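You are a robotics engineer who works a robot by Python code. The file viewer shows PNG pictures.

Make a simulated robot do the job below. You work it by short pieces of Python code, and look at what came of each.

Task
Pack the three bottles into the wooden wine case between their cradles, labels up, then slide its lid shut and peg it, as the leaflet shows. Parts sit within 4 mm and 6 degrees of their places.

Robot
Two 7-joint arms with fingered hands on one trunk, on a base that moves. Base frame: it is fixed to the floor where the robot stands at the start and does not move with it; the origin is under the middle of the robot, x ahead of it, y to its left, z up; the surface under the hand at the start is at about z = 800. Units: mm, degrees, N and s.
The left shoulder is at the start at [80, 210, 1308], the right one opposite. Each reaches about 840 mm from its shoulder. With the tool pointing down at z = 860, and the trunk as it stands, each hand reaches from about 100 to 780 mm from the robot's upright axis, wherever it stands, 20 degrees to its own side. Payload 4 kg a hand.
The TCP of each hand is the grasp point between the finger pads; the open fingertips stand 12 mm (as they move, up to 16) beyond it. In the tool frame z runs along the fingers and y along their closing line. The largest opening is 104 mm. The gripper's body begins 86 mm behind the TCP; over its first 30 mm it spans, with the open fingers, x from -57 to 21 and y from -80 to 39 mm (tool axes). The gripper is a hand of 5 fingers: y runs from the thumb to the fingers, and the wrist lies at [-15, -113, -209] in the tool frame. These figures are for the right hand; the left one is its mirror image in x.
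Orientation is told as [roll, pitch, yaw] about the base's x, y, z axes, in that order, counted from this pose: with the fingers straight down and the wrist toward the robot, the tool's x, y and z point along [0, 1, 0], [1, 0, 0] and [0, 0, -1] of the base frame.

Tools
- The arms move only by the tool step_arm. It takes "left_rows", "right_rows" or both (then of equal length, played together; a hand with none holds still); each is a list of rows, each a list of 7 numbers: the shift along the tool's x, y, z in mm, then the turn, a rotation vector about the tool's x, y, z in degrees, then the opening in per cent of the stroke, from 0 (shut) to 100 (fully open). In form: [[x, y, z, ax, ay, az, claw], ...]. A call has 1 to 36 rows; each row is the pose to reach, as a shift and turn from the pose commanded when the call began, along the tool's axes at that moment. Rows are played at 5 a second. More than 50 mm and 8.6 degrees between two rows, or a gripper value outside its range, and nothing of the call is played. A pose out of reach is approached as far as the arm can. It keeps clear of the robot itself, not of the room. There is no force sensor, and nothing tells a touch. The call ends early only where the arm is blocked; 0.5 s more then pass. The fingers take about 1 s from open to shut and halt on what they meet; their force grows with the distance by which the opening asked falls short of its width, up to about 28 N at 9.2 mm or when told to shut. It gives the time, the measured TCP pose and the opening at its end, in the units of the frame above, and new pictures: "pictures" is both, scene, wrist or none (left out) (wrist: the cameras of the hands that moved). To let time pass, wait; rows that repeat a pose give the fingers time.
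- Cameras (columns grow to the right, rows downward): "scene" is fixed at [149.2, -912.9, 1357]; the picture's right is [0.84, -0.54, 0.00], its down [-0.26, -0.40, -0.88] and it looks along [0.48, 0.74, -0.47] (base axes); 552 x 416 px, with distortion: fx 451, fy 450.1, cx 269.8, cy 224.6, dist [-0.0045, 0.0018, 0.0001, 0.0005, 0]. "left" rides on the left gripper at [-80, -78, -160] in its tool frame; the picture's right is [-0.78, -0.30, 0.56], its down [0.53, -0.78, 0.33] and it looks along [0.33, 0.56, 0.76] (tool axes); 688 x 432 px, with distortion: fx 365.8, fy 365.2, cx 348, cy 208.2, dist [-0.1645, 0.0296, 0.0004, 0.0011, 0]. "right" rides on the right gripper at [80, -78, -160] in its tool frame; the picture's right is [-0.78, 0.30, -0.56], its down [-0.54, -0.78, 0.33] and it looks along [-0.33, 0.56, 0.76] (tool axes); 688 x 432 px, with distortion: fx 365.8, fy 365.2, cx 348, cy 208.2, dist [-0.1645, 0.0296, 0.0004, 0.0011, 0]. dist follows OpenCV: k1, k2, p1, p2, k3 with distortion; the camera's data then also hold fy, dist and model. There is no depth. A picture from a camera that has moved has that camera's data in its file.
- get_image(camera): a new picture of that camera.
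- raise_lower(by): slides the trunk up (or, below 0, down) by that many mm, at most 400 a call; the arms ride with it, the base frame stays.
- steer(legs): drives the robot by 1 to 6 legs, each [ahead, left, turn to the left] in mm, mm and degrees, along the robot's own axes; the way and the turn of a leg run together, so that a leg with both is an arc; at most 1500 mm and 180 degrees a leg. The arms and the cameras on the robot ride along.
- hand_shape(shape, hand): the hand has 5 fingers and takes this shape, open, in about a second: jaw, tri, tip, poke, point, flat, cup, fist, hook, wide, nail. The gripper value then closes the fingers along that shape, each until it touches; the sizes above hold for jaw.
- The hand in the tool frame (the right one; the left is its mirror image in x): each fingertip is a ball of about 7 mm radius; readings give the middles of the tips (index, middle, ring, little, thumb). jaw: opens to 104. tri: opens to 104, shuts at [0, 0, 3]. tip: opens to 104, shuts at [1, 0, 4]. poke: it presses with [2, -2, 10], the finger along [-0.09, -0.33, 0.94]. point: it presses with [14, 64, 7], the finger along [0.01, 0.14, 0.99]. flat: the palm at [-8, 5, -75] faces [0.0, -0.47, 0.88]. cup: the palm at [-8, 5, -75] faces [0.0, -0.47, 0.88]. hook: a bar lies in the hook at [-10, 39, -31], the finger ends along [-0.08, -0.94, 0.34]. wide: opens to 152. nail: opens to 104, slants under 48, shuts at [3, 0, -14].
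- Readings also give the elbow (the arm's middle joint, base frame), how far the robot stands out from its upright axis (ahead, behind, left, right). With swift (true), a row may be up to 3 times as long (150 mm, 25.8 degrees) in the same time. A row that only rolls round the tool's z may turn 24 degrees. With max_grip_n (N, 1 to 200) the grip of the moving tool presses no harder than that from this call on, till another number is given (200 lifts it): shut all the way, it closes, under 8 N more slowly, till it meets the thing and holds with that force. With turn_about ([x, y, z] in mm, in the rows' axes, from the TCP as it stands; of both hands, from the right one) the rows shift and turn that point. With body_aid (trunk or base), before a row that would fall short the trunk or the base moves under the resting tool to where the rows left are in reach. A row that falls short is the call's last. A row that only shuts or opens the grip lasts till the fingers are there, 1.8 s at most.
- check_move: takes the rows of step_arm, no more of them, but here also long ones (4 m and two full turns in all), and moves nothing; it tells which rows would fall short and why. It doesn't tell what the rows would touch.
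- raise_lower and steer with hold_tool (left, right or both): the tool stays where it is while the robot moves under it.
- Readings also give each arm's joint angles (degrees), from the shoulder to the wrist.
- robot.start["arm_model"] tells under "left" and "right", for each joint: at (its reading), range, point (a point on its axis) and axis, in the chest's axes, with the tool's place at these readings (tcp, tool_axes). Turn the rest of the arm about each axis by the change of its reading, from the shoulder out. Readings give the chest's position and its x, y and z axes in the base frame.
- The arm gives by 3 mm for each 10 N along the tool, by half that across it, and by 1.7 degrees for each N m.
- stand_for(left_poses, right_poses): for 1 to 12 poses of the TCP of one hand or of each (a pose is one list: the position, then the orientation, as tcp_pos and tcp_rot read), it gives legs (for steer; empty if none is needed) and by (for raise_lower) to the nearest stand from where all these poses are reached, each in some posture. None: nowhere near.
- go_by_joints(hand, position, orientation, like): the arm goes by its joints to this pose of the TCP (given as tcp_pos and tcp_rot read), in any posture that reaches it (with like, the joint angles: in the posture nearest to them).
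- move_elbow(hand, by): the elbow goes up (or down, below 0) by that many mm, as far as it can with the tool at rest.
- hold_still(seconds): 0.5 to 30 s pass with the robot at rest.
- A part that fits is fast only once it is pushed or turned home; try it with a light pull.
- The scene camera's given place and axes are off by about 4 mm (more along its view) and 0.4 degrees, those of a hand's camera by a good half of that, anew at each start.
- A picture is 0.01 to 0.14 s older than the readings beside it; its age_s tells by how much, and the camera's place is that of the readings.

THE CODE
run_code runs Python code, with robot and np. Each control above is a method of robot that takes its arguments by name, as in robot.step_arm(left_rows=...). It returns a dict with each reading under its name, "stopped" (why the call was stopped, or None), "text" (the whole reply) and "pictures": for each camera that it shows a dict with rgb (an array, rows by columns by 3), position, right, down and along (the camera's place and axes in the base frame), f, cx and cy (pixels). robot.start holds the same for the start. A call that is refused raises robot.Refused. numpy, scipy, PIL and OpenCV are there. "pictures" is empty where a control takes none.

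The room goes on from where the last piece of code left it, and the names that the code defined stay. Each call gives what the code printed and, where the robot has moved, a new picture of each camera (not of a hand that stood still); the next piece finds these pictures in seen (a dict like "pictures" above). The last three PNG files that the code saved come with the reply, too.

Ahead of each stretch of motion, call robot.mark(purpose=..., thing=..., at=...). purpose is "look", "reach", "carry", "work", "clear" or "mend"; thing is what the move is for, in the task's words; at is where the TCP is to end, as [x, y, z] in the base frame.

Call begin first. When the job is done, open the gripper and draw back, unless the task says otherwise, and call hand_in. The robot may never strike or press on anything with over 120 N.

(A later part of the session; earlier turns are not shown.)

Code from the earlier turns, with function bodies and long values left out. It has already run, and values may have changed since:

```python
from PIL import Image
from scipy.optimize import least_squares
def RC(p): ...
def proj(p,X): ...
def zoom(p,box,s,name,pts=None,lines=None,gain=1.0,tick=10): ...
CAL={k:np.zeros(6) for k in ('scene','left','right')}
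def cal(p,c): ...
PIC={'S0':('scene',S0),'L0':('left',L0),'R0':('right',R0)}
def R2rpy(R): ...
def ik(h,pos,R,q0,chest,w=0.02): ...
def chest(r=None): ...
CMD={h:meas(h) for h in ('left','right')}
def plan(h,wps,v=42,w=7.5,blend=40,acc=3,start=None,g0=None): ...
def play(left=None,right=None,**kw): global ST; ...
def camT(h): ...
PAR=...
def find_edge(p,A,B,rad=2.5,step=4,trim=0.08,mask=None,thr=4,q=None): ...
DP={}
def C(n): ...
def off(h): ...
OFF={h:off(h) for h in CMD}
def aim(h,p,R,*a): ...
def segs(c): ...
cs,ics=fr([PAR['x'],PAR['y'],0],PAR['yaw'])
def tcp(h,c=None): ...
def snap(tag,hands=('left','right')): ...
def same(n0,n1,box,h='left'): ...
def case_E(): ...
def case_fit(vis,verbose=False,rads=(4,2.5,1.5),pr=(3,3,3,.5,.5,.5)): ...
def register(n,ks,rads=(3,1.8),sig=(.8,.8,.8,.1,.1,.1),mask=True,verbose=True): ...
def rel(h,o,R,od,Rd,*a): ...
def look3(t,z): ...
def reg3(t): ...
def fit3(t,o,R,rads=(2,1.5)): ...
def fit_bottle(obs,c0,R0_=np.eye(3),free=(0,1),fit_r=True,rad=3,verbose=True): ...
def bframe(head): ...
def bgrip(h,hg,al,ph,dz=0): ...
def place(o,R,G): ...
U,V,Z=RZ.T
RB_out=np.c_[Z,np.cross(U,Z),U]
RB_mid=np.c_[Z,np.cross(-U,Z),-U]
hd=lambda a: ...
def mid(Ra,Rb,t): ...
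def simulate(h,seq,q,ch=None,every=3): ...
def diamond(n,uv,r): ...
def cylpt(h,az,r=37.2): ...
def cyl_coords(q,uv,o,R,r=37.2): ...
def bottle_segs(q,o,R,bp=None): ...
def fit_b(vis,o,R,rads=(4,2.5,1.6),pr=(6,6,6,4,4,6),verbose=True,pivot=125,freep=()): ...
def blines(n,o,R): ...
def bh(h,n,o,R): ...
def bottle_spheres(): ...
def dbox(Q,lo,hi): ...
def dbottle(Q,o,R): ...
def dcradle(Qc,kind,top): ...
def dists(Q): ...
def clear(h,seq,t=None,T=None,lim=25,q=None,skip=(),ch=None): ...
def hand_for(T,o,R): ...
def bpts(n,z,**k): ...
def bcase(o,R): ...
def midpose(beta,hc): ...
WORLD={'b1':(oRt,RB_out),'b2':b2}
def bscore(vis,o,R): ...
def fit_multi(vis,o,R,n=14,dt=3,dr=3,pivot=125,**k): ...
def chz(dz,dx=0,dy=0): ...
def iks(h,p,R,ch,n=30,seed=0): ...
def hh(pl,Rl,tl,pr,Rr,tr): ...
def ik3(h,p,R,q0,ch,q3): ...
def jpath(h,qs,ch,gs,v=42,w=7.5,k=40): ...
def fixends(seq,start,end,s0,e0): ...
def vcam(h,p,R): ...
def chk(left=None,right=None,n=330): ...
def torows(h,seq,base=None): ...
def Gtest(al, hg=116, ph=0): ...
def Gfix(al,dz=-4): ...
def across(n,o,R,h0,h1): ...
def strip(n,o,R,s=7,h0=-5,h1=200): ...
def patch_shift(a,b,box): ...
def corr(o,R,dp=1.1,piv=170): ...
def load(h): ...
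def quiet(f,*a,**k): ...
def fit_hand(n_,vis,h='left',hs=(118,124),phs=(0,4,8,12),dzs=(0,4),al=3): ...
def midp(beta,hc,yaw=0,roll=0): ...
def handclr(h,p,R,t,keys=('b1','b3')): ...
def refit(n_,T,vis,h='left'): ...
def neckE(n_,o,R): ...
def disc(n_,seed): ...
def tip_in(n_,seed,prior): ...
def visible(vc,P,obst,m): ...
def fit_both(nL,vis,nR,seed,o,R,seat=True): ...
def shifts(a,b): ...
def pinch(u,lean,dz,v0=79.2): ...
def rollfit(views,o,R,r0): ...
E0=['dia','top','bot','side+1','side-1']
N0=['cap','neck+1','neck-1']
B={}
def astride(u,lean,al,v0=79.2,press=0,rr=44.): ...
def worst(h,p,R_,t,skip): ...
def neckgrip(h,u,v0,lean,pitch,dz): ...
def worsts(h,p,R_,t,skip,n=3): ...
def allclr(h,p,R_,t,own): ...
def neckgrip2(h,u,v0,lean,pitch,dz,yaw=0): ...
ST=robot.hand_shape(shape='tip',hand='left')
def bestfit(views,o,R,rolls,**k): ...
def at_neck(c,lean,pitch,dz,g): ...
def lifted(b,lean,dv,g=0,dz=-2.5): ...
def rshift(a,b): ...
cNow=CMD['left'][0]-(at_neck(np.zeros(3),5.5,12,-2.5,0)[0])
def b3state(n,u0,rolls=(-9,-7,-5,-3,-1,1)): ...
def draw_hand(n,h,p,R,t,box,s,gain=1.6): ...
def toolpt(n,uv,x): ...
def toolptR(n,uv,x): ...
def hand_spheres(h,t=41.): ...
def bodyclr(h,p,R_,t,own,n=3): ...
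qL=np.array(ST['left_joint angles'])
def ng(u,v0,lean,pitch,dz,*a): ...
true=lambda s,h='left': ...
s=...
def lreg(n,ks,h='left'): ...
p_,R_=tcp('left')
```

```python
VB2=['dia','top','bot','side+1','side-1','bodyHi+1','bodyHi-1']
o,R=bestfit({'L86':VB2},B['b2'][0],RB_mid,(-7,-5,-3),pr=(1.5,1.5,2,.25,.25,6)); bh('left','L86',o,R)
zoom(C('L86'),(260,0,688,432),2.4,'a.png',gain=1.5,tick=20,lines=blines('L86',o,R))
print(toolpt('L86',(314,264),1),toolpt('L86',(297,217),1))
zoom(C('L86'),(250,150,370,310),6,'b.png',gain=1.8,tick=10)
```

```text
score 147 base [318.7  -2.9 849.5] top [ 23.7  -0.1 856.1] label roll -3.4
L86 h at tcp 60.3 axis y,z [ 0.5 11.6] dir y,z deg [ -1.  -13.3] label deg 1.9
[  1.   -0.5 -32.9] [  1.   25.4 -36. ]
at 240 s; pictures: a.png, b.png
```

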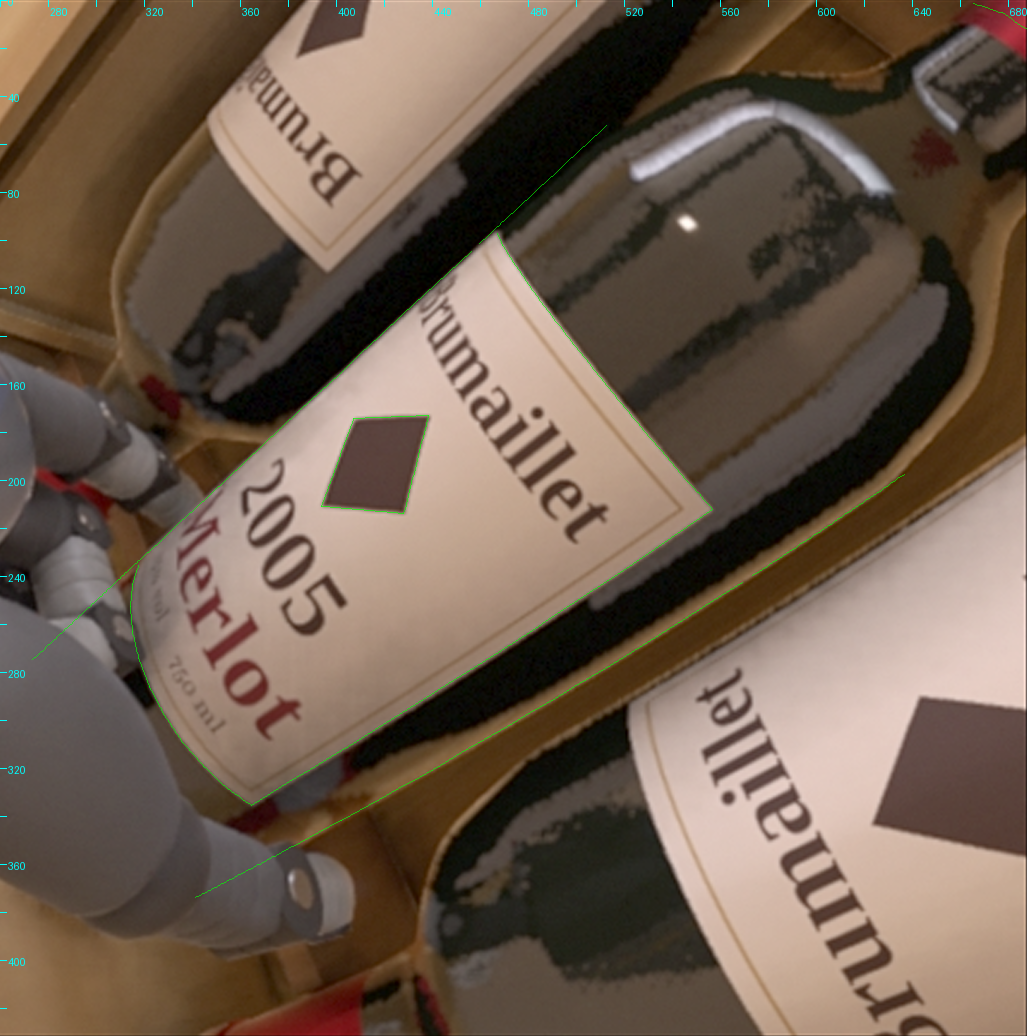

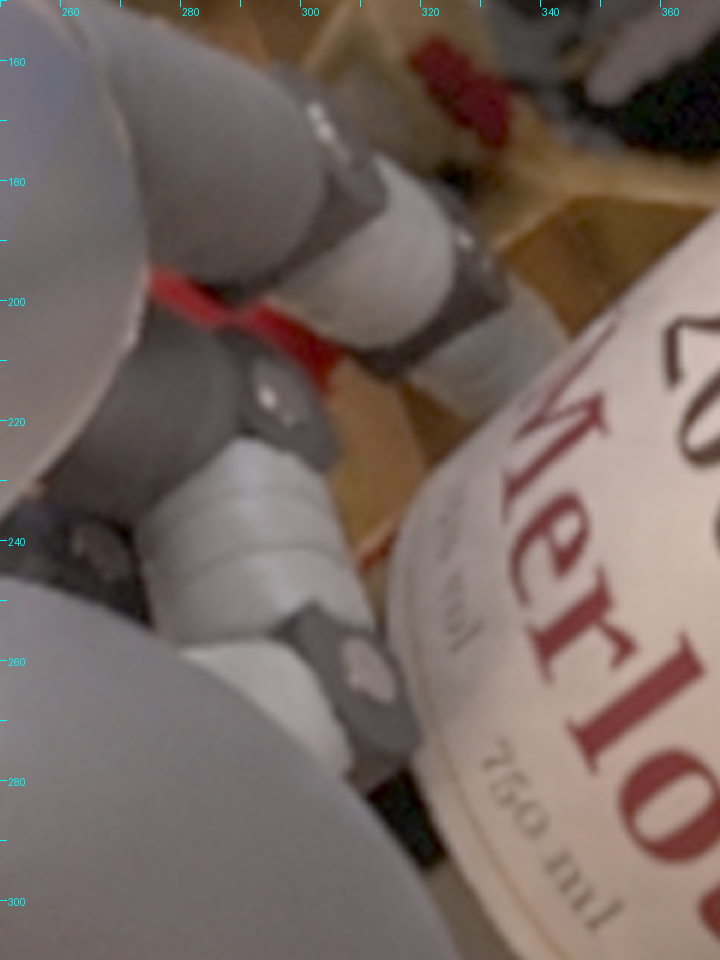

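```python
cB=CMD['left'][0]-at_neck(np.zeros(3),5,12,-11,0)[0]
s=[at_neck(cB,5,12,-11,0)]
play(left=s); print(ST['left_fingertips'],ST['left_width'])
s=[at_neck(cB+Z*dz,l_,12,-11,0) for dz,l_ in ((2,4.8),(5,3.5),(6,1),(6,-1),(6,-1.5))]
play(left=s); snap('87'); print(ST['left_fingertips'],ST['left_width'])
o,R=bestfit({'L87':VB2},B['b2'][0],RB_mid,(-4,-1,2),pr=(1.5,1.5,2,.5,.5,6)); bh('left','L87',o,R); rshift('R86','R87')
```

```text
t 241.1 stopped None
left [775.9 -73.  860.4] [ 12.1   5.2 -82.3] w 61.2 err [-3.1 -1.3 -0.4] [0.29, 0.08, -0.04] q [-33.4  52.6  45.6  35.7  -4.1 -63.6 -88.3] elb [433.4, 49.9, 1112.6]
[[1.6, 38.2, 4.1], [7.7, -5.1, -52.0], [24.6, -6.8, -60.3], [35.9, -8.3, -64.9], [0.4, -39.8, 3.5]] 61.2
t 242.4 stopped None
left [776.4 -69.6 864.4] [ 12.   -1.4 -82.2] w 58.0 err [-2.5  0.9 -2.4] [0.18, 0.17, 0.07] q [-33.1  50.4  48.9  39.4   3.1 -65.1 -94.3] elb [424.6, 54.1, 1103.7]
[[0.1, 39.0, 3.8], [7.9, -2.2, -58.3], [25.3, -5.1, -66.5], [36.5, -6.3, -69.5], [-1.1, -39.6, 3.0]] 58.0
score 147 base [318.5  -0.7 852.5] top [ 23.5   0.3 856.1] label roll 3.8
L87 h at tcp 60.5 axis y,z [ 0.2 12.3] dir y,z deg [ -0.4 -12.8] label deg 2.4
b1 [-0.43, -0.24] b2 [-0.63, -5.62] b3 [-0.39, -0.35] case [-0.53, -0.31] [-0.63, -0.33] crF [-0.79, -1.39] b2 cap [-0.15, -0.66] b1 cap [-0.02, -0.14] floor [-0.1, -0.06]
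at 242 s; pictures: scene, left
```

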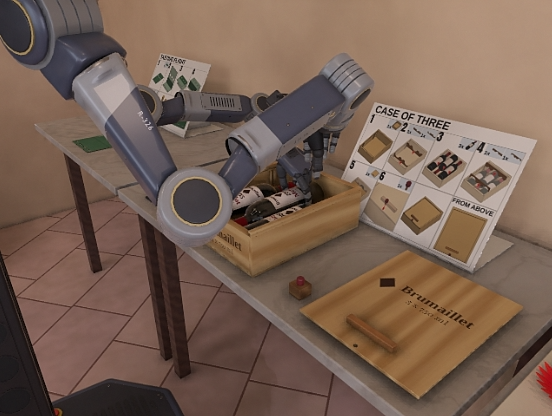

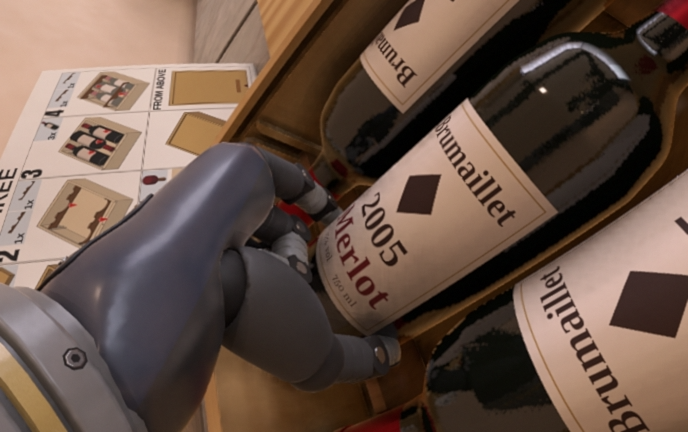

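```python
s=[at_neck(cB+Z*dz+V*dv,-1.3,12,-11,g) for dz,dv,g in ((4,-.8,0),(1.2,-1.2,0),(0,-1.2,0),(0,-1.2,80))]
play(left=s)
OFF['left']=(np.array([-2.,-.5,1.]),OFF['left'][1])
gO=lambda t:(t-7.5)/.52
s=plan('left',[ng(255,-1,0,12,-52,80,20),ng(170,45,18,8,-76,78,40),ng(44,79,33,2,-62,76,40),ng(42,79,34,0,-38,76,18)],v=36,blend=20)
for p,R_,g in true(s): print(ics(p).round(0),round(g),bodyclr('left',p,R_,7.5+g*.52,'b1'))
chk(left=s); simulate('left',s,np.array(ST['left_joint angles']))
for dz in (-38,-32,-26,-20,-15):
  for g in (76,72):
    p,R_=neckgrip('left',42,79,34,0,dz); print(dz,g,bodyclr('left',p,R_,7.5+g*.52,'b1',4))
```

```text
t 244.7 stopped None
left [776.3 -71.1 861.3] [ 12.1  -1.4 -82.2] w 84.7 err [-2.7  0.6  0.5] [-0.01, 0.04, 0.07] q [-32.6  50.6  48.8  38.    3.2 -64.1 -94.5] elb [431.8, 54.3, 1108.1]
[256.  -2. 870.] 80 b2 5.8@-49,2 crB 11.4@-49,2 b3 13.2@-49,2
[255.  -1. 888.] 80 b2 14.6@-49,2 b3 21.5@-49,2 crB 27.0@-49,2
[247.   1. 904.] 80 b2 23.0@49,3 b3 26.5@-49,2 b1 34.8@45,-10
[217.   9. 912.] 79 b2 19.4@48,3 b3 25.1@-48,2 b1 33.2@45,-10
[185.  17. 920.] 78 b2 15.8@48,3 b3 35.3@-48,2 b1 39.6@45,-10
[151.  25. 920.] 78 b2 8.6@47,3 b3 39.3@-47,2 b1 41.9@45,-10
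[115.  32. 915.] 77 b2 0.1@47,3 b3 36.5@-47,2 b1 41.1@44,-10
[ 79.  39. 909.] 77 b2 10.8@47,3 crF 23.7@47,3 b3 33.8@-47,2
[ 48.  46. 902.] 76 b2 3.0@47,3 crF 17.4@47,3 wallF 19.7@41,-33
[ 43.  54. 889.] 76 b2 -1.1@47,3 wallF 12.0@40,-40 crF 13.9@47,3
[ 42.  58. 883.] 76 b2 -0.8@45,-5 wallF 11.1@36,-51 crF 13.5@47,3
11 rows: every row is in reach left 
0 [779. -72. 869.] [-32.  52.  48.  37.   2. -64. -94.] 0.0 elb [ 436.   55. 1113.] wr [ 734.   41. 1074.]
3 [739. -66. 911.] [-41.  49.  45.  54.  -6. -77. -82.] 0.0 elb [ 407.   35. 1103.] wr [ 705.   14. 1134.]
6 [635. -56. 914.] [-55.  41.  41.  70. -16. -93. -68.] 0.0 elb [ 346.   29. 1072.] wr [ 627.  -41. 1152.]
9 [560. -44. 888.] [-64.  33.  41.  75. -19. -99. -59.] 0.0 elb [ 305.   45. 1050.] wr [ 575.  -63. 1125.]
10 [559. -40. 882.] [-64.  33.  42.  75. -19. -98. -59.] 0.0 elb [ 305.   47. 1049.] wr [ 577.  -61. 1119.]
-38 76 b2 -0.8@45,-5 wallF 11.1@36,-51 crF 13.5@47,3 b3 14.1@47,3
-38 72 b2 0.9@43,-5 wallF 11.2@36,-51 b3 12.5@44,3 crF 13.6@44,3
-32 76 b2 -0.3@44,-10 wallF 10.2@36,-51 b3 10.8@47,3 crF 13.3@46,-1
-32 72 b2 1.2@42,-10 b3 9.0@44,3 wallF 10.2@36,-51 crF 13.4@44,-1
-26 76 b2 0.2@43,-15 b3 7.9@47,3 wallF 9.9@33,-62 wallL 10.8@-47,2
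-26 72 b2 1.5@42,-15 b3 6.1@44,3 wallF 10.0@33,-62 wallL 12.5@-44,2
-20 76 b2 0.7@42,-21 b3 5.6@47,3 wallL 7.4@-47,2 wallF 8.7@33,-62
-20 72 b2 1.8@41,-21 b3 3.7@44,3 wallF 8.7@33,-62 wallL 9.1@-44,2
-15 76 b2 1.1@41,-27 b3 4.2@-47,2 wallL 4.6@-47,2 rib 7.8@-47,2
-15 72 b2 2.0@40,-27 b3 2.2@-44,2 wallL 6.3@-44,2 wallF 8.6@33,-62
at 245 s; pictures: scene, left
```

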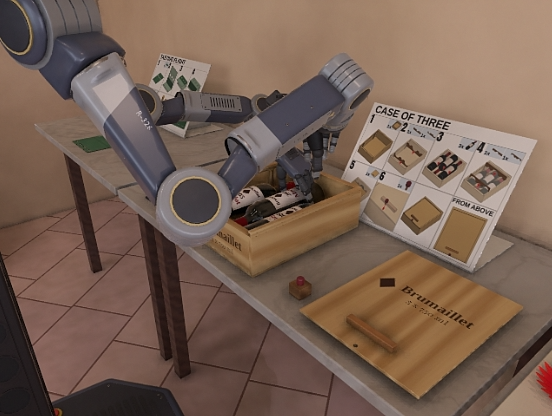

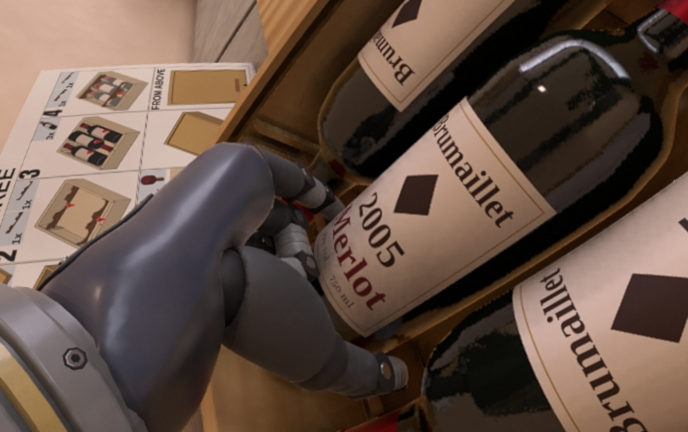

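```python
snap('88'); rshift('R86','R88')
RK=[('oL',0.6,1),('oR',0,.8),('iR',0.02,.8),'fo','fi']
def rall(n,ks=('b1','b2','b3'),upd=True,ex={}):
    DP[n]=DP['R73'].copy(); register(n,RK,rads=(3,1.8),mask=False)
    for k in ks:
        Rn=RB_mid if k=='b2' else RB_out; o0=B[k][0].copy(); c_=ics(o0); o0=cs(c_[0],c_[1],851.3)
        print(k,end=' '); ob=bestfit({n:ex.get(k,E0+N0)},o0,Rn,(-8,-5,-2,1,4),pr=(1,1,3,.3,.3,10))
        if upd: B[k]=ob
B['b3']=(cs(21,79,851.3),B['b3'][1])
rall('R88',ex={'b2':['dia','top','side+1','side-1']+N0})
zoom(C('R88'),(50,20,380,310),3.2,'b.png',gain=1.4,tick=20,lines=sum([blines('R88',*B[k]) for k in B],[]))
o,R=bestfit({'L88':VB2},B['b2'][0],RB_mid,(-1,2,4),pr=(1.5,1.5,2,.5,.5,6))
```

```text
b1 [0.22, 0.34] b2 [0.03, -4.29] b3 [0.19, 0.11] case [0.35, 0.08] [0.26, 0.06] crF [0.21, -0.53] b2 cap [1.04, -0.23] b1 cap [0.04, 0.05] floor [0.05, -0.03]
R88 [-0.68, -0.87, 0.45, -0.01, 0.02, -0.02] [('oL', 14, 0.0), ('oR', 56, -0.0), ('iR', 60, -0.0), ('fo', 59, -0.2), ('fi', 58, 0.2)]
b1 score 70 base [ 21.3 -81.2 852.8] top [316.3 -79.7 849.6] label roll 1.8
b2 score 48 base [320.2   1.7 849.7] top [ 25.3   4.  843.9] label roll 2.1
b3 score 79 base [ 18.9  77.3 852.8] top [313.8  82.5 850.8] label roll -11.0
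score 148 base [318.1  -0.7 847.4] top [ 23.2   1.8 854.2] label roll 3.8
at 245 s; pictures: b.png
```

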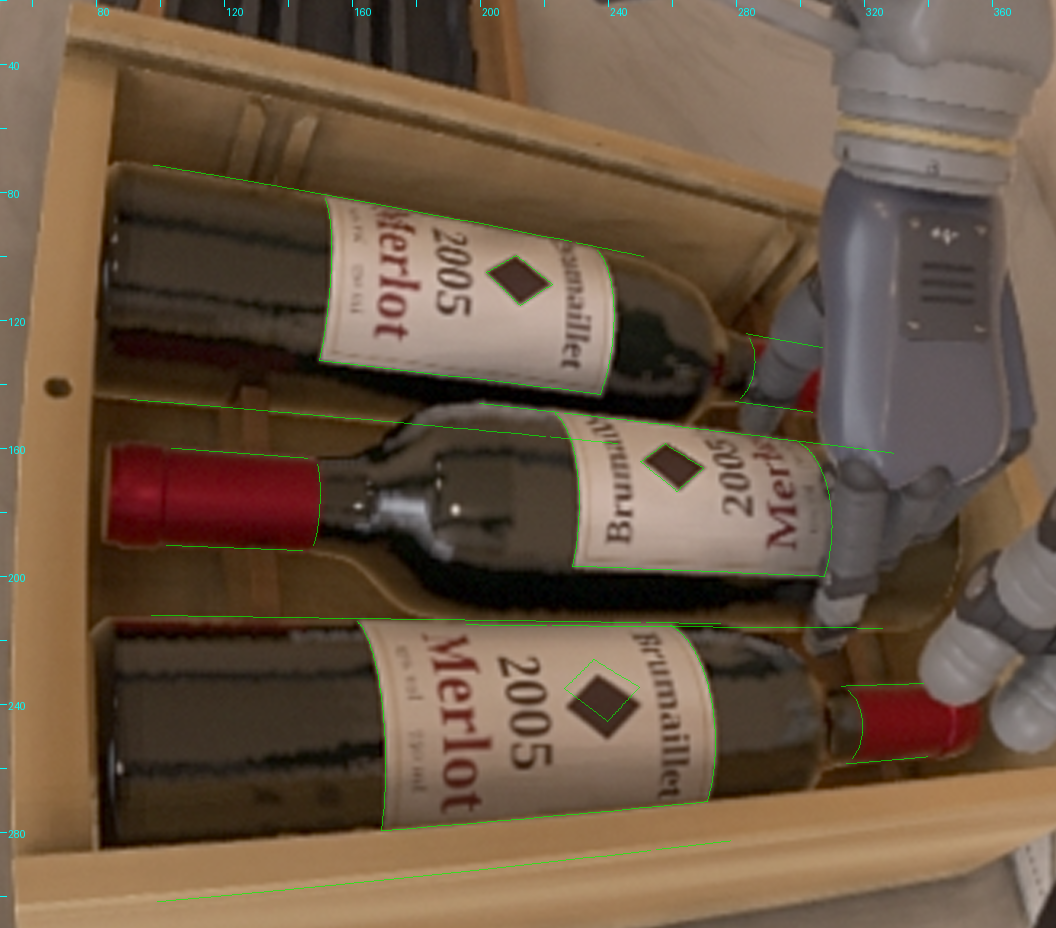

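```python
AX={'b1':(21.6,-80.7,RB_out),'b2':(317.5,-.9,RB_mid),'b3':(21,78.9,RB_out)}
def droll(n,k,rolls=(-9,-6,-3,0,3,6),ed=('dia','top')):
    u0,v0,Rn=AX[k]; print(n,k,end=' '); return bestfit({n:list(ed)},cs(u0,v0,851.3),Rn,rolls,pr=(.03,.03,3,.01,.01,20))
for n in ('R73','R88'):
    for k in B: 
        ob=droll(n,k)
        if n=='R88': B[k]=ob
register('L88',[('oR',.05,.6),('iR',.05,.6),'rbR0','rbR3'],rads=(4,2.5,1.8)); droll('L88','b2')
print(list(segs(PAR).keys()))
```

```text
R73 b1 score 35 base [ 21.6 -80.7 851.3] top [316.6 -80.7 851.3] label roll -3.8
R73 b2 score 29 base [316.5  -0.9 851.3] top [ 21.5  -0.9 851.3] label roll -2.6
R73 b3 score 30 base [ 23.8  78.9 851.3] top [318.8  78.9 851.3] label roll -8.9
R88 b1 score 34 base [ 21.6 -80.7 851.3] top [316.6 -80.7 851.3] label roll -6.0
R88 b2 score 28 base [316.9  -0.9 851.3] top [ 21.9  -0.9 851.3] label roll 4.2
R88 b3 score 30 base [ 19.4  78.9 851.3] top [314.4  78.9 851.3] label roll -9.1
L88 [-0.13, 0.29, 0.04, 0.01, 0.0, 0.01] [('rbR0', 13, 0.0)]
L88 b2 score 65 base [319.3  -0.9 851.3] top [ 24.3  -0.9 851.3] label roll 6.7
['oL', 'oR', 'oB', 'iL', 'iR', 'iB', 'fo', 'fi', 'bF', 'bL', 'bR', 'vFL', 'vFR', 'vBL', 'vBR', 'hole', 'c1b0', 'c1f0', 'c1L', 'c1R', 'c2b0', 'c2f0', 'c2b1', 'c2f1', 'c2L', 'c2R', 'c3b0', 'c3f0', 'c3b1', 'c3f1', 'c3b2', 'c3f2', 'c3b3', 'c3f3', 'c3L', 'c3R', 'c4b0', 'c4f0', 'c4L', 'c4R', 'rfL0', 'rfL1', 'rfL2', 'rfL3', 'rfR0', 'rfR1', 'rfR2', 'rfR3', 'rbL0', 'rbL1', 'rbL2', 'rbL3', 'rbR0', 'rbR1', 'rbR2', 'rbR3']
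at 245 s; pictures: none, as the robot has not moved
```

```python
WORLD['b3']=(cs(19.4,78.9,851.3),RB_out); WORLD['b2']=(cs(317,-.9,851.3),RB_mid)
s=plan('left',[ng(255,-1,0,12,-56,80,20),ng(160,62,16,8,-86,76,40),ng(44,86,29,3,-68,73,40),ng(42,81,31.5,2,-40,73,18)],v=36,blend=20)
for p,R_,g in true(s): print(ics(p).round(0),round(g),bodyclr('left',p,R_,7.5+g*.52,'b1'))
for l_,dz,t in ((32,-28,45.5),(32.5,-15.5,45),(32.5,-15.5,38),(21.5,-15.5,38),(21.5,-15.5,43.5)):
    p,R_=neckgrip('left',41.5,78.9,l_,2,dz); print(l_,dz,t,bodyclr('left',p,R_,t,'b3',4))
robot.mark(purpose='mend',thing='left bottle (turn its label upright)',at=neckgrip('left',41.5,78.9,32.5,2,-15.5)[0].round(0).tolist())
play(left=s); snap('89'); print(ST['left_fingertips'])
p_,R_=tcp('left'); print('tcp',ics(p_).round(1),'wanted',ics(true(s)[-1][0]).round(1)); rshift('R88','R89')
```

```text
[256.  -2. 870.] 80 b2 6.1@-49,2 crB 11.6@-49,2 b3 13.4@-49,2
[255.  -1. 889.] 80 b2 15.2@-49,2 b3 23.7@-49,2 crB 28.1@-49,2
[249.   1. 907.] 80 b2 25.0@48,3 b3 30.5@-48,2 b1 38.6@45,-10
[219.  14. 917.] 78 b2 22.2@48,3 b3 27.6@-48,2 b1 41.7@45,-10
[185.  28. 927.] 77 b2 20.6@47,3 b3 38.5@-47,2 wallL 45.6@-47,2
[151.  39. 931.] 76 b2 19.0@46,3 wallL 41.9@-46,2 b3 47.0@-46,2
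[114.  44. 925.] 75 b2 11.4@46,3 wallL 36.8@-46,2 b3 43.9@-46,2
[ 76.  49. 917.] 74 b2 22.8@45,3 wallL 31.7@-45,2 crF 34.4@45,3
[ 47.  54. 908.] 73 b2 13.9@45,3 wallF 20.1@41,-21 wallL 25.3@-45,2
[ 43.  58. 892.] 73 b2 4.7@45,3 wallF 12.2@39,-40 b3 15.7@45,3
[ 42.  60. 885.] 73 b2 3.1@44,-1 wallF 10.4@39,-40 b3 12.0@45,3
32 -28 45.5 b2 1.6@43,-10 wallF 7.9@36,-51 wallL 11.6@-45,2 rib 12.2@-45,2
32.5 -15.5 45 b2 2.2@40,-27 b3 4.8@43,-10 wallL 5.7@-45,2 wallF 5.9@33,-62
32.5 -15.5 38 b3 0.2@37,-10 b2 5.6@37,-27 wallF 5.9@32,-62 wallL 11.6@-38,2
21.5 -15.5 38 b3 0.2@37,-10 wallL 6.1@-38,2 wallF 8.0@34,-51 rib 8.6@-41,-14
21.5 -15.5 43.5 wallL 1.0@-43,2 b3 3.8@41,-10 rib 6.6@-45,-14 wallF 8.0@36,-51
t 248.0 stopped None
left [557.9 -38.3 886.8] [  1.9  31.6 -82.2] w 76.5 err [-1.2 -0.4  2.4] [0.17, 0.25, 0.12] q [-66.7  31.   44.4  79.8 -17.6 -97.9 -60.5] elb [291.6, 53.3, 1043.4]
[[0.4, 46.3, 4.4], [9.2, -3.6, -47.0], [26.1, -6.7, -56.6], [36.1, -7.9, -61.9], [0.4, -46.2, 2.9]]
tcp [ 43.4  59.8 886.3] wanted [ 42.   60.1 885.4]
b1 [-0.08, -0.12] b2 [-0.1, -0.11] b3 [-0.13, -0.35] case [-0.19, -0.03] [-0.12, -0.26] crF [-0.38, -0.56] b2 cap [0.09, 0.32] b1 cap [-0.07, -0.28] floor [-0.06, 0.03]
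at 248 s; pictures: scene, left
```

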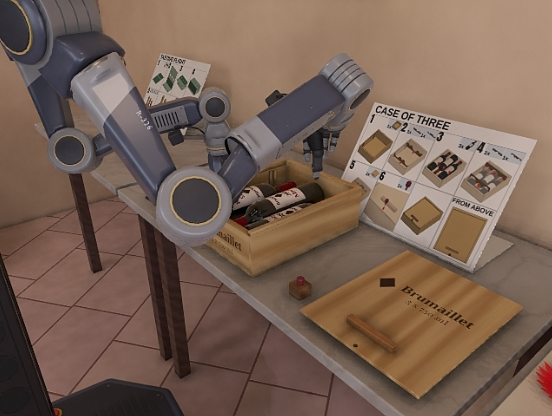

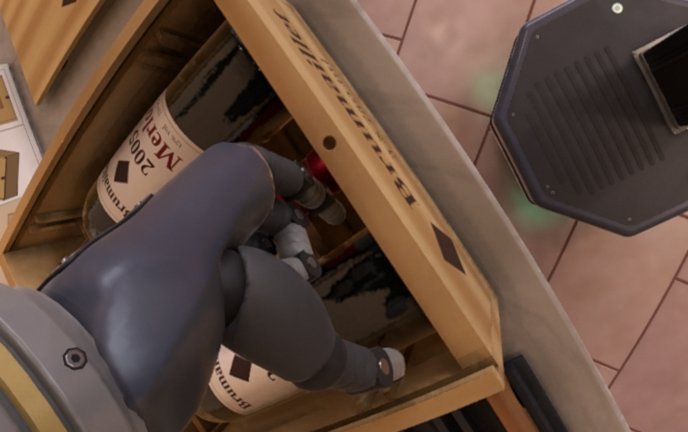

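```python
p_,R_=lreg('L89',[('fo',.05,.95),('fi',.05,.95),('oL',.02,.15),('iL',.04,.15),('oR',.02,.6),('iR',.05,.6)])
print('tcp registered',ics(p_).round(1),np.round(R2rpy(R_),1)); print(bodyclr('left',p_,R_,46,'b1',4))
D=segs(PAR); zoom(C('L89'),(150,0,560,432),2.4,'a.png',gain=1.5,tick=20,lines=[D[k] for k in ('fo','fi','oL','iL','oR','iR')],pts=np.array([cs(7.9,0,898.4)]))
DP['R89']=DP['R88'].copy(); F=np.array(ST['left_fingertips'],float)
zoom(C('R89'),(40,0,220,220),4.5,'b.png',gain=1.6,tick=20,pts=p_+F@R_.T)
```

```text
L89 [-0.06, 1.04, -0.09, 0.1, 0.14, 0.06] [('fo', 52, -0.0), ('fi', 2, -0.1), ('oL', 22, -0.0), ('iL', 13, 0.0), ('oR', 47, 0.1), ('iR', 54, -0.1)]
tcp registered [ 45.2  59.7 884.3] [  1.9  31.4 -82.3]
b2 1.7@45,-1 crF 10.5@46,3 b3 12.8@46,3 wallF 13.9@39,-40
at 248 s; pictures: a.png, b.png
```

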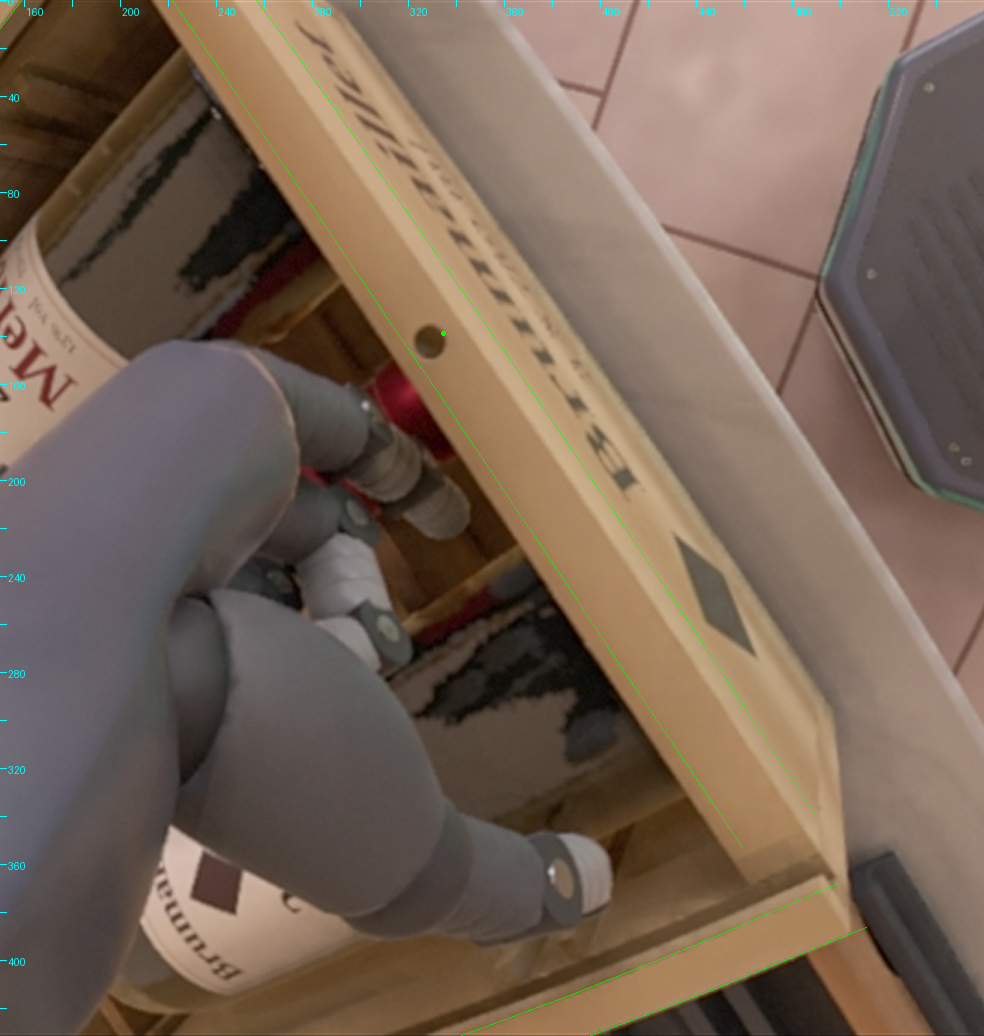

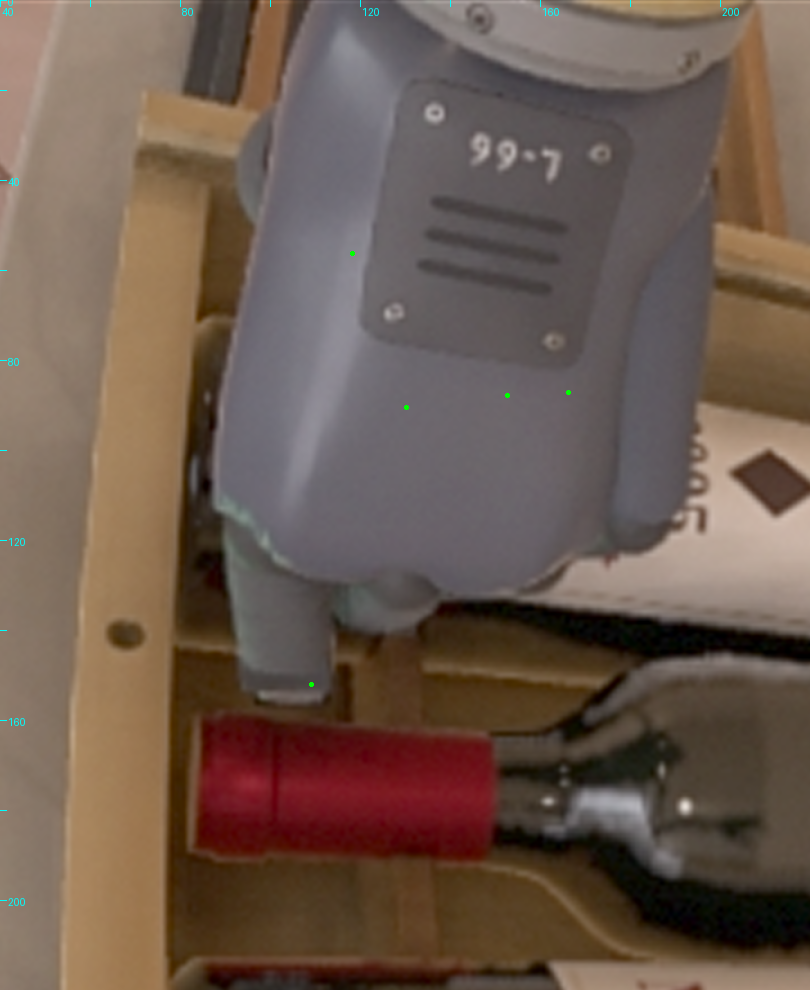

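```python
def seed(n,pts,uvs,sig=(2,2,2,.15,.15,.15)):
    cam,p=PIC[n]
    DP[n]=least_squares(lambda x:np.r_[((proj(cal(p,CAL[cam]+x),np.array(pts))-np.array(uvs))/.4).ravel(),x/np.array(sig)],np.zeros(6)).x; print(n,'seed',DP[n].round(2))
DP['L89']=np.zeros(6); print(proj(C('L89'),np.array([cs(7.9,0,898.4)])))
seed('L89',[cs(7.9,0,898.4)],[(329.2,142.3)])
register('L89',[('fo',.05,.95),('fi',.05,.95),('oL',.02,.15),('iL',.04,.15),('oR',.02,.6),('iR',.05,.6)],rads=(2.5,1.8),sig=(2,2,2,.2,.2,.2))
def regtcp(n,h='left'):
    qc=C(n); t_,Rc_=camT(h); Rr=RC(qc).T@Rc_; return qc['position']-Rr@t_,Rr
p_,R_=regtcp('L89'); print('tcp registered',ics(p_).round(1),np.round(R2rpy(R_),1)); print(bodyclr('left',p_,R_,46,'b1',4)); print(proj(C('L89'),np.array([cs(7.9,0,898.4)])))
zoom(C('L89'),(150,0,560,432),2.4,'a.png',gain=1.5,tick=20,lines=[D[k] for k in ('fo','fi','oL','iL','oR','iR')],pts=np.array([cs(7.9,0,898.4)]))
```

```text
[[333.8 141.7]]
L89 seed [ 2.  -0.3  0.1 -0.  -0.  -0. ]
L89 [2.68, -0.72, -1.31, 0.05, 0.13, -0.09] [('fo', 58, 0.2), ('fi', 46, -0.2), ('oL', 22, -0.0), ('iL', 12, 0.0), ('oR', 49, 0.1), ('iR', 55, -0.1)]
tcp registered [ 41.7  59.7 884.2] [  1.9  31.4 -82.4]
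b2 1.6@45,-1 wallF 10.3@39,-40 b3 12.8@46,3 crF 14.0@46,3
[[328.9 143.5]]
at 248 s; pictures: a.png
```

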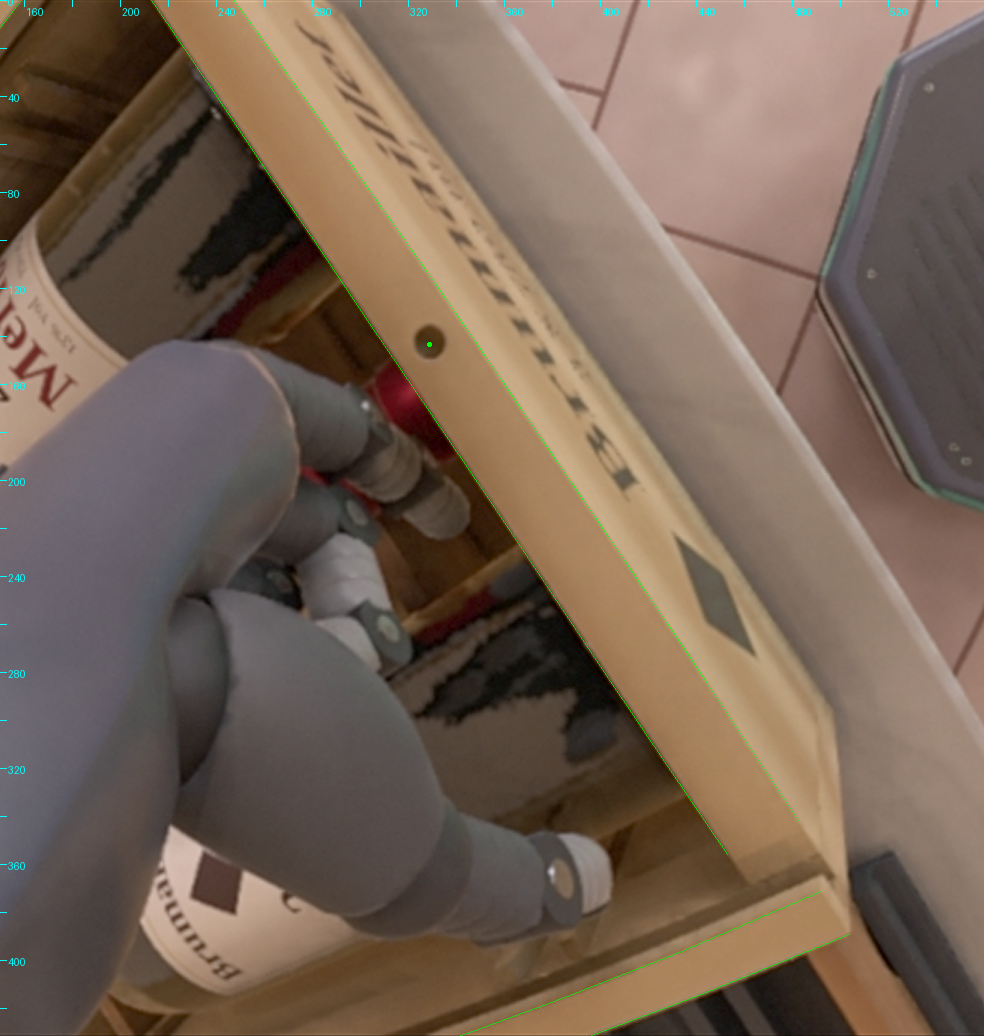

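```python
OFF['left']=(np.array([-2.2,-.8,.4]),OFF['left'][1])
s=plan('left',[ng(42,80.5,32,2,-26,73,10),ng(41.5,79.3,32.5,2,-15.5,73,7)],v=10,blend=6)
play(left=s); snap('90'); p_,R_=tcp('left'); print('tcp',ics(p_).round(1),'wanted',ics(true(s)[-1][0]).round(1)); print(ST['left_fingertips']); rshift('R89','R90')
play(left=[s[-1][:2]+(0,)]); print(ST['left_fingertips']); snap('91'); p_,R_=tcp('left'); print('tcp',ics(p_).round(1)); rshift('R90','R91')
zoom(C('L91'),(230,120,470,432),3.2,'a.png',gain=1.7,tick=20)
```

```text
t 249.3 stopped None
left [555.  -27.9 865.3] [  1.7  32.5 -82.3] w 76.5 err [-2.4 -1.   1.3] [0.04, 0.4, 0.13] q [-66.5  28.4  44.7  78.7 -16.5 -95.5 -60.5] elb [290.5, 63.9, 1038.7]
tcp [ 41.7  71.4 865.3] wanted [ 41.5  71.  864.4]
[[0.4, 46.3, 4.4], [9.2, -3.6, -47.0], [26.1, -6.7, -56.6], [36.1, -7.9, -61.9], [0.4, -46.2, 2.9]]
b1 [-0.09, -0.12] b2 [-0.04, -0.08] b3 [-0.08, -0.05] case [-0.09, -0.14] [0.08, -0.1] crF [-0.02, 0.03] b2 cap [-0.01, -0.12] b1 cap [0.02, -0.04] floor [-0.06, -0.04]
t 250.6 stopped None
left [555.1 -28.3 865.2] [  1.7  32.5 -82.4] w 65.6 err [-2.3 -1.4  1.2] [0.04, 0.4, 0.03] q [-66.5  28.5  44.7  78.6 -16.5 -95.5 -60.5] elb [290.5, 63.9, 1038.7]
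[[-0.2, 41.7, 4.6], [8.4, -3.8, -48.1], [24.2, -6.5, -56.5], [36.3, -7.6, -63.1], [0.4, -37.9, 3.5]]
tcp [ 41.7  70.8 865.2]
b1 [-0.01, 0.01] b2 [-0.07, -0.32] b3 [-0.05, -0.48] case [-0.16, -0.2] [-0.12, -0.19] crF [-0.23, -0.61] b2 cap [-0.07, -0.19] b1 cap [0.02, -0.1] floor [0.03, 0.06]
at 251 s; pictures: scene, left, a.png
```

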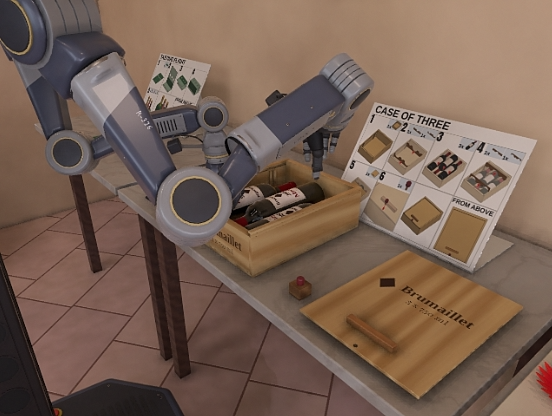

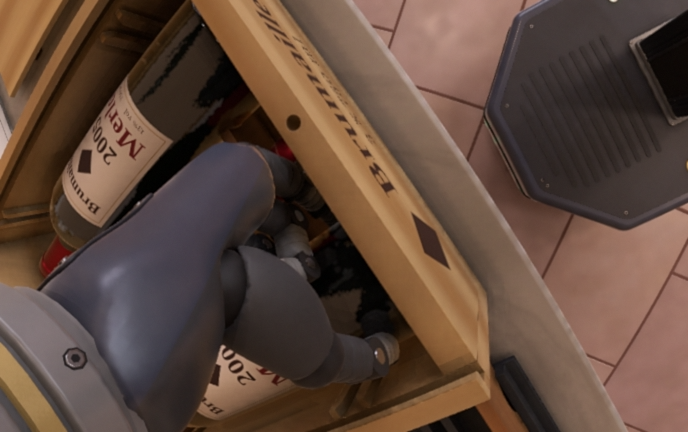

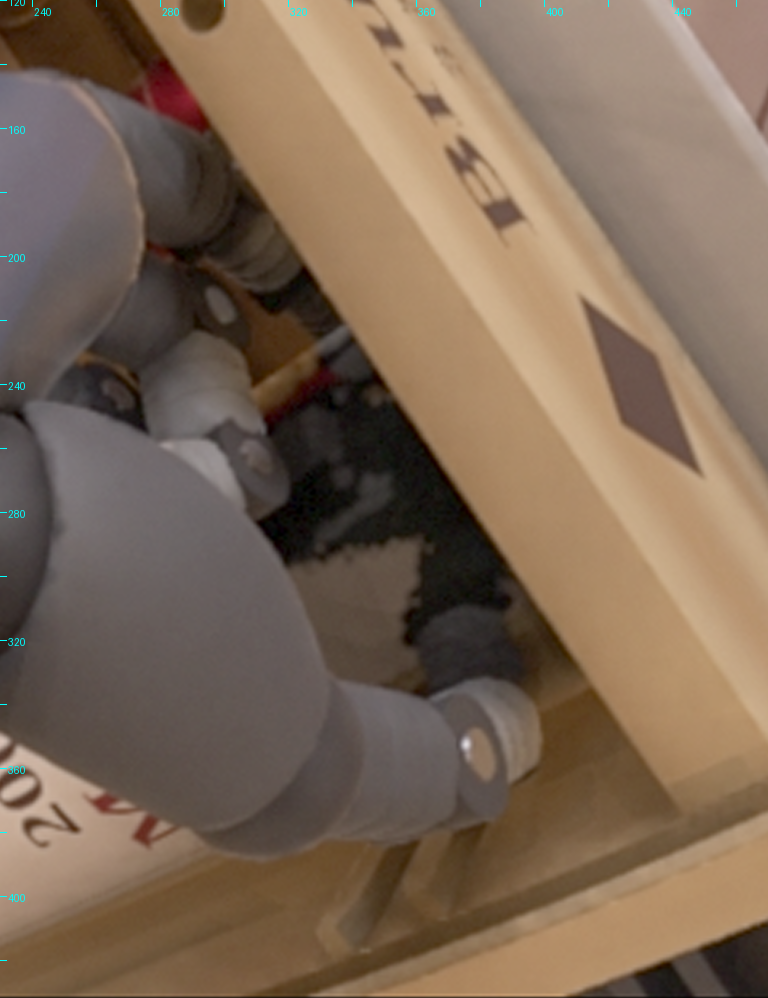

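```python
c3=CMD['left'][0]-at_neck(np.zeros(3),32.5,2,-15.5,0)[0]
s=[at_neck(c3+Z*dz+U*du+V*dv,l_,2,-15.5,0) for dz,du,dv,l_ in ((2,0,-.3,32.2),(4.8,.3,-.8,30.8),(6,1.6,-1.2,28),(6,3.2,-1.2,25),(6,4.2,-1.2,22.6),(6,4.5,-1.2,21.8))]
play(left=s); snap('92'); print(ST['left_fingertips']); rshift('R91','R92'); p_,R_=tcp('left'); print('tcp',ics(p_).round(1))
DP['R92']=DP['R88'].copy(); droll('R92','b3')
zoom(C('R92'),(40,0,340,220),4,'b.png',gain=1.6,tick=20)
```

```text
t 252.3 stopped None
left [558.9 -24.6 872.7] [  1.9  21.9 -82.4] w 56.1 err [-2.8  0.3  1.4] [0.17, 0.26, -0.09] q [-66.3  24.5  48.6  85.8  -5.4 -94.  -65. ] elb [281.2, 80.2, 1029.6]
[[-1.3, 38.8, 4.1], [8.2, -2.1, -54.9], [25.8, -6.7, -62.1], [35.8, -7.7, -67.3], [-1.0, -32.2, 2.8]]
b1 [0.39, 0.16] b2 [0.27, 0.09] b3 [1.93, -6.52] case [0.73, -0.06] [0.66, 0.17] crF [0.42, -0.99] b2 cap [0.63, 0.13] b1 cap [0.01, 0.2] floor [0.06, 0.03]
tcp [ 46.2  73.4 873.9]
R92 b3 score 26 base [ 22.5  78.9 851.3] top [317.5  78.9 851.3] label roll 11.5
at 252 s; pictures: scene, left, b.png
```

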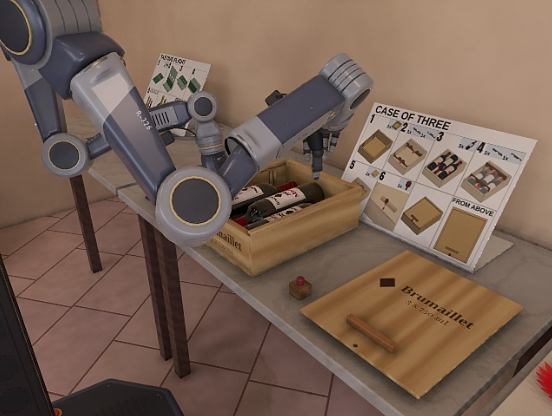

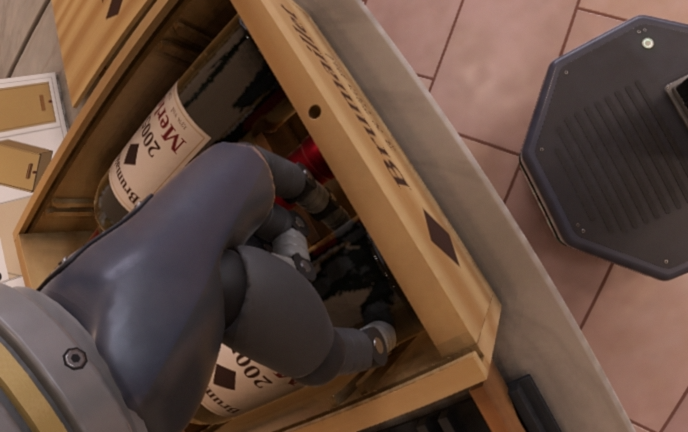

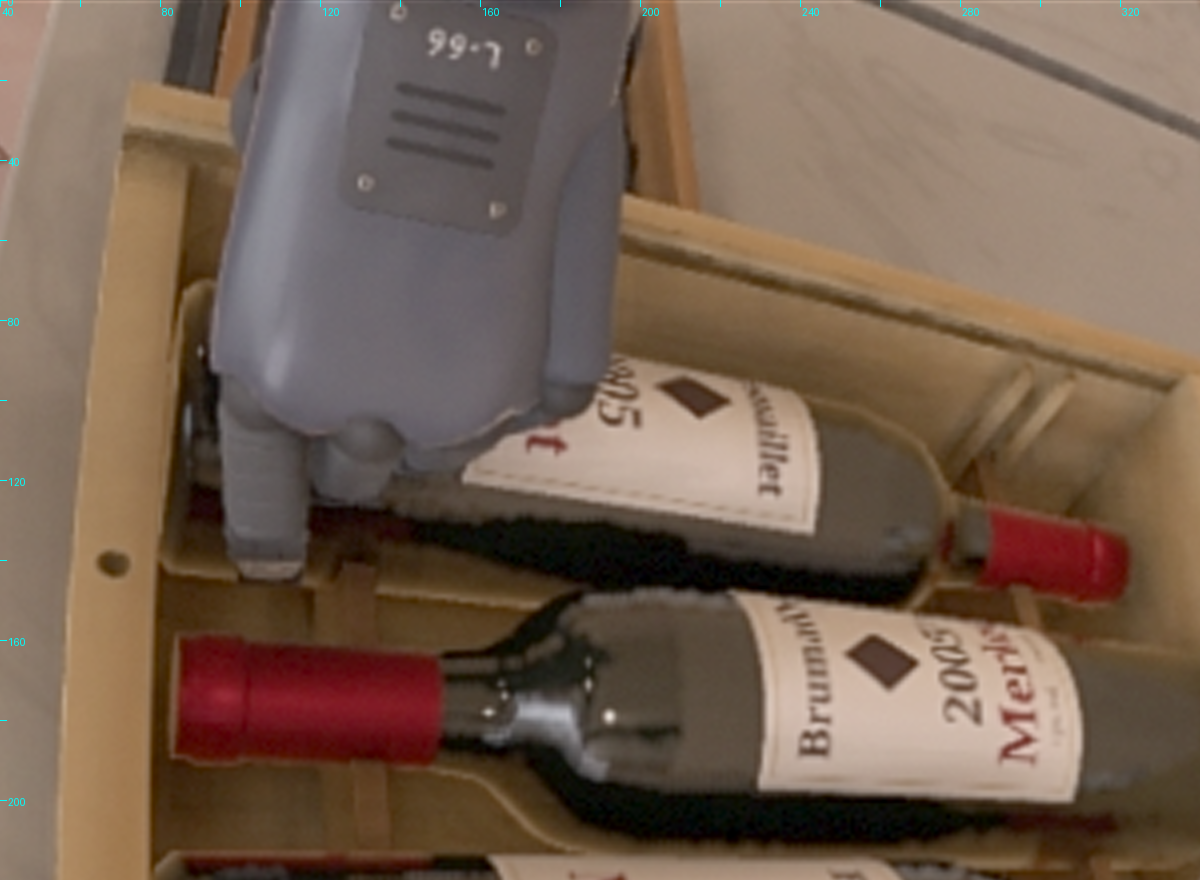

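```python
def edge_off(n,k,keys):
    u0,v0,Rn=AX[k]; o=cs(u0,v0,851.3); q=C(n); E=bottle_segs(q,o,Rn); out=[]
    for key,t0,t1 in keys:
        A,B_=E[key][0]; f=find_edge(PIC[n][1],o+Rn@(A+t0*(B_-A)),o+Rn@(A+t1*(B_-A)),rad=3,q=q)
        if f:
            P_=o+(A+np.outer(t0+(t1-t0)*np.array([x[0] for x in f]),B_-A))@Rn.T; out.append((key,len(f),round(float(np.median((np.array([x[1] for x in f])-proj(q,P_))[:,1])),2)))
    print(n,k,out)
for n in ('R88','R91','R92'):
    DP[n]=DP['R88'].copy(); edge_off(n,'b3',[('bodyMid+1',0,.35),('bodyMid-1',0,.35),('bodyHi+1',0,1),('bodyHi-1',0,1),('neck+1',0,1),('neck-1',0,1)])
I=Image.new('RGB',(1400,1000))
for i,n in enumerate(('R88','R92')): I.paste(zoom(C(n),(70,65,270,165),7,None,gain=1.7,tick=10).crop((0,0,1400,700)).resize((1000,500)),(0,500*i))
I.save('a.png')
seed('L92',[cs(7.9,0,898.4)],[(314.3,111.6)]); register('L92',[('fo',.05,.95),('fi',.05,.95),('oL',.02,.15),('oR',.02,.6),('iR',.05,.6)],rads=(2.5,1.8),sig=(2,2,2,.2,.2,.2))
p_,R_=regtcp('L92'); print('tcp registered',ics(p_).round(1),np.round(R2rpy(R_),1)); droll('L92','b3',(3,6,9,12),ed=('dia',))
```

```text
R88 b3 [('bodyMid+1', 7, 0.44), ('bodyMid-1', 6, -0.27), ('bodyHi+1', 2, -2.5), ('bodyHi-1', 4, 1.64), ('neck+1', 4, -1.75), ('neck-1', 2, 0.15)]
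R91 b3 [('bodyMid+1', 7, 0.21), ('bodyHi+1', 2, 0.92), ('bodyHi-1', 3, 1.76), ('neck+1', 3, -1.42), ('neck-1', 6, -0.82)]
R92 b3 [('bodyMid+1', 7, -0.08), ('bodyHi+1', 3, 1.49), ('bodyHi-1', 4, 0.55), ('neck+1', 2, -1.37), ('neck-1', 6, -0.79)]
L92 seed [ 1.8 -0.7 -0.  -0.  -0.  -0. ]
L92 [1.72, -1.3, -0.62, 0.08, -0.07, -0.04] [('fo', 54, 0.3), ('fi', 47, -0.3), ('oL', 12, 0.0), ('oR', 46, -0.1), ('iR', 49, 0.0)]
tcp registered [ 44.7  72.2 871.4] [  2.   21.9 -82.5]
L92 b3 score 19 base [ 22.1  78.9 851.3] top [317.1  78.9 851.3] label roll 10.6
at 252 s; pictures: a.png
```

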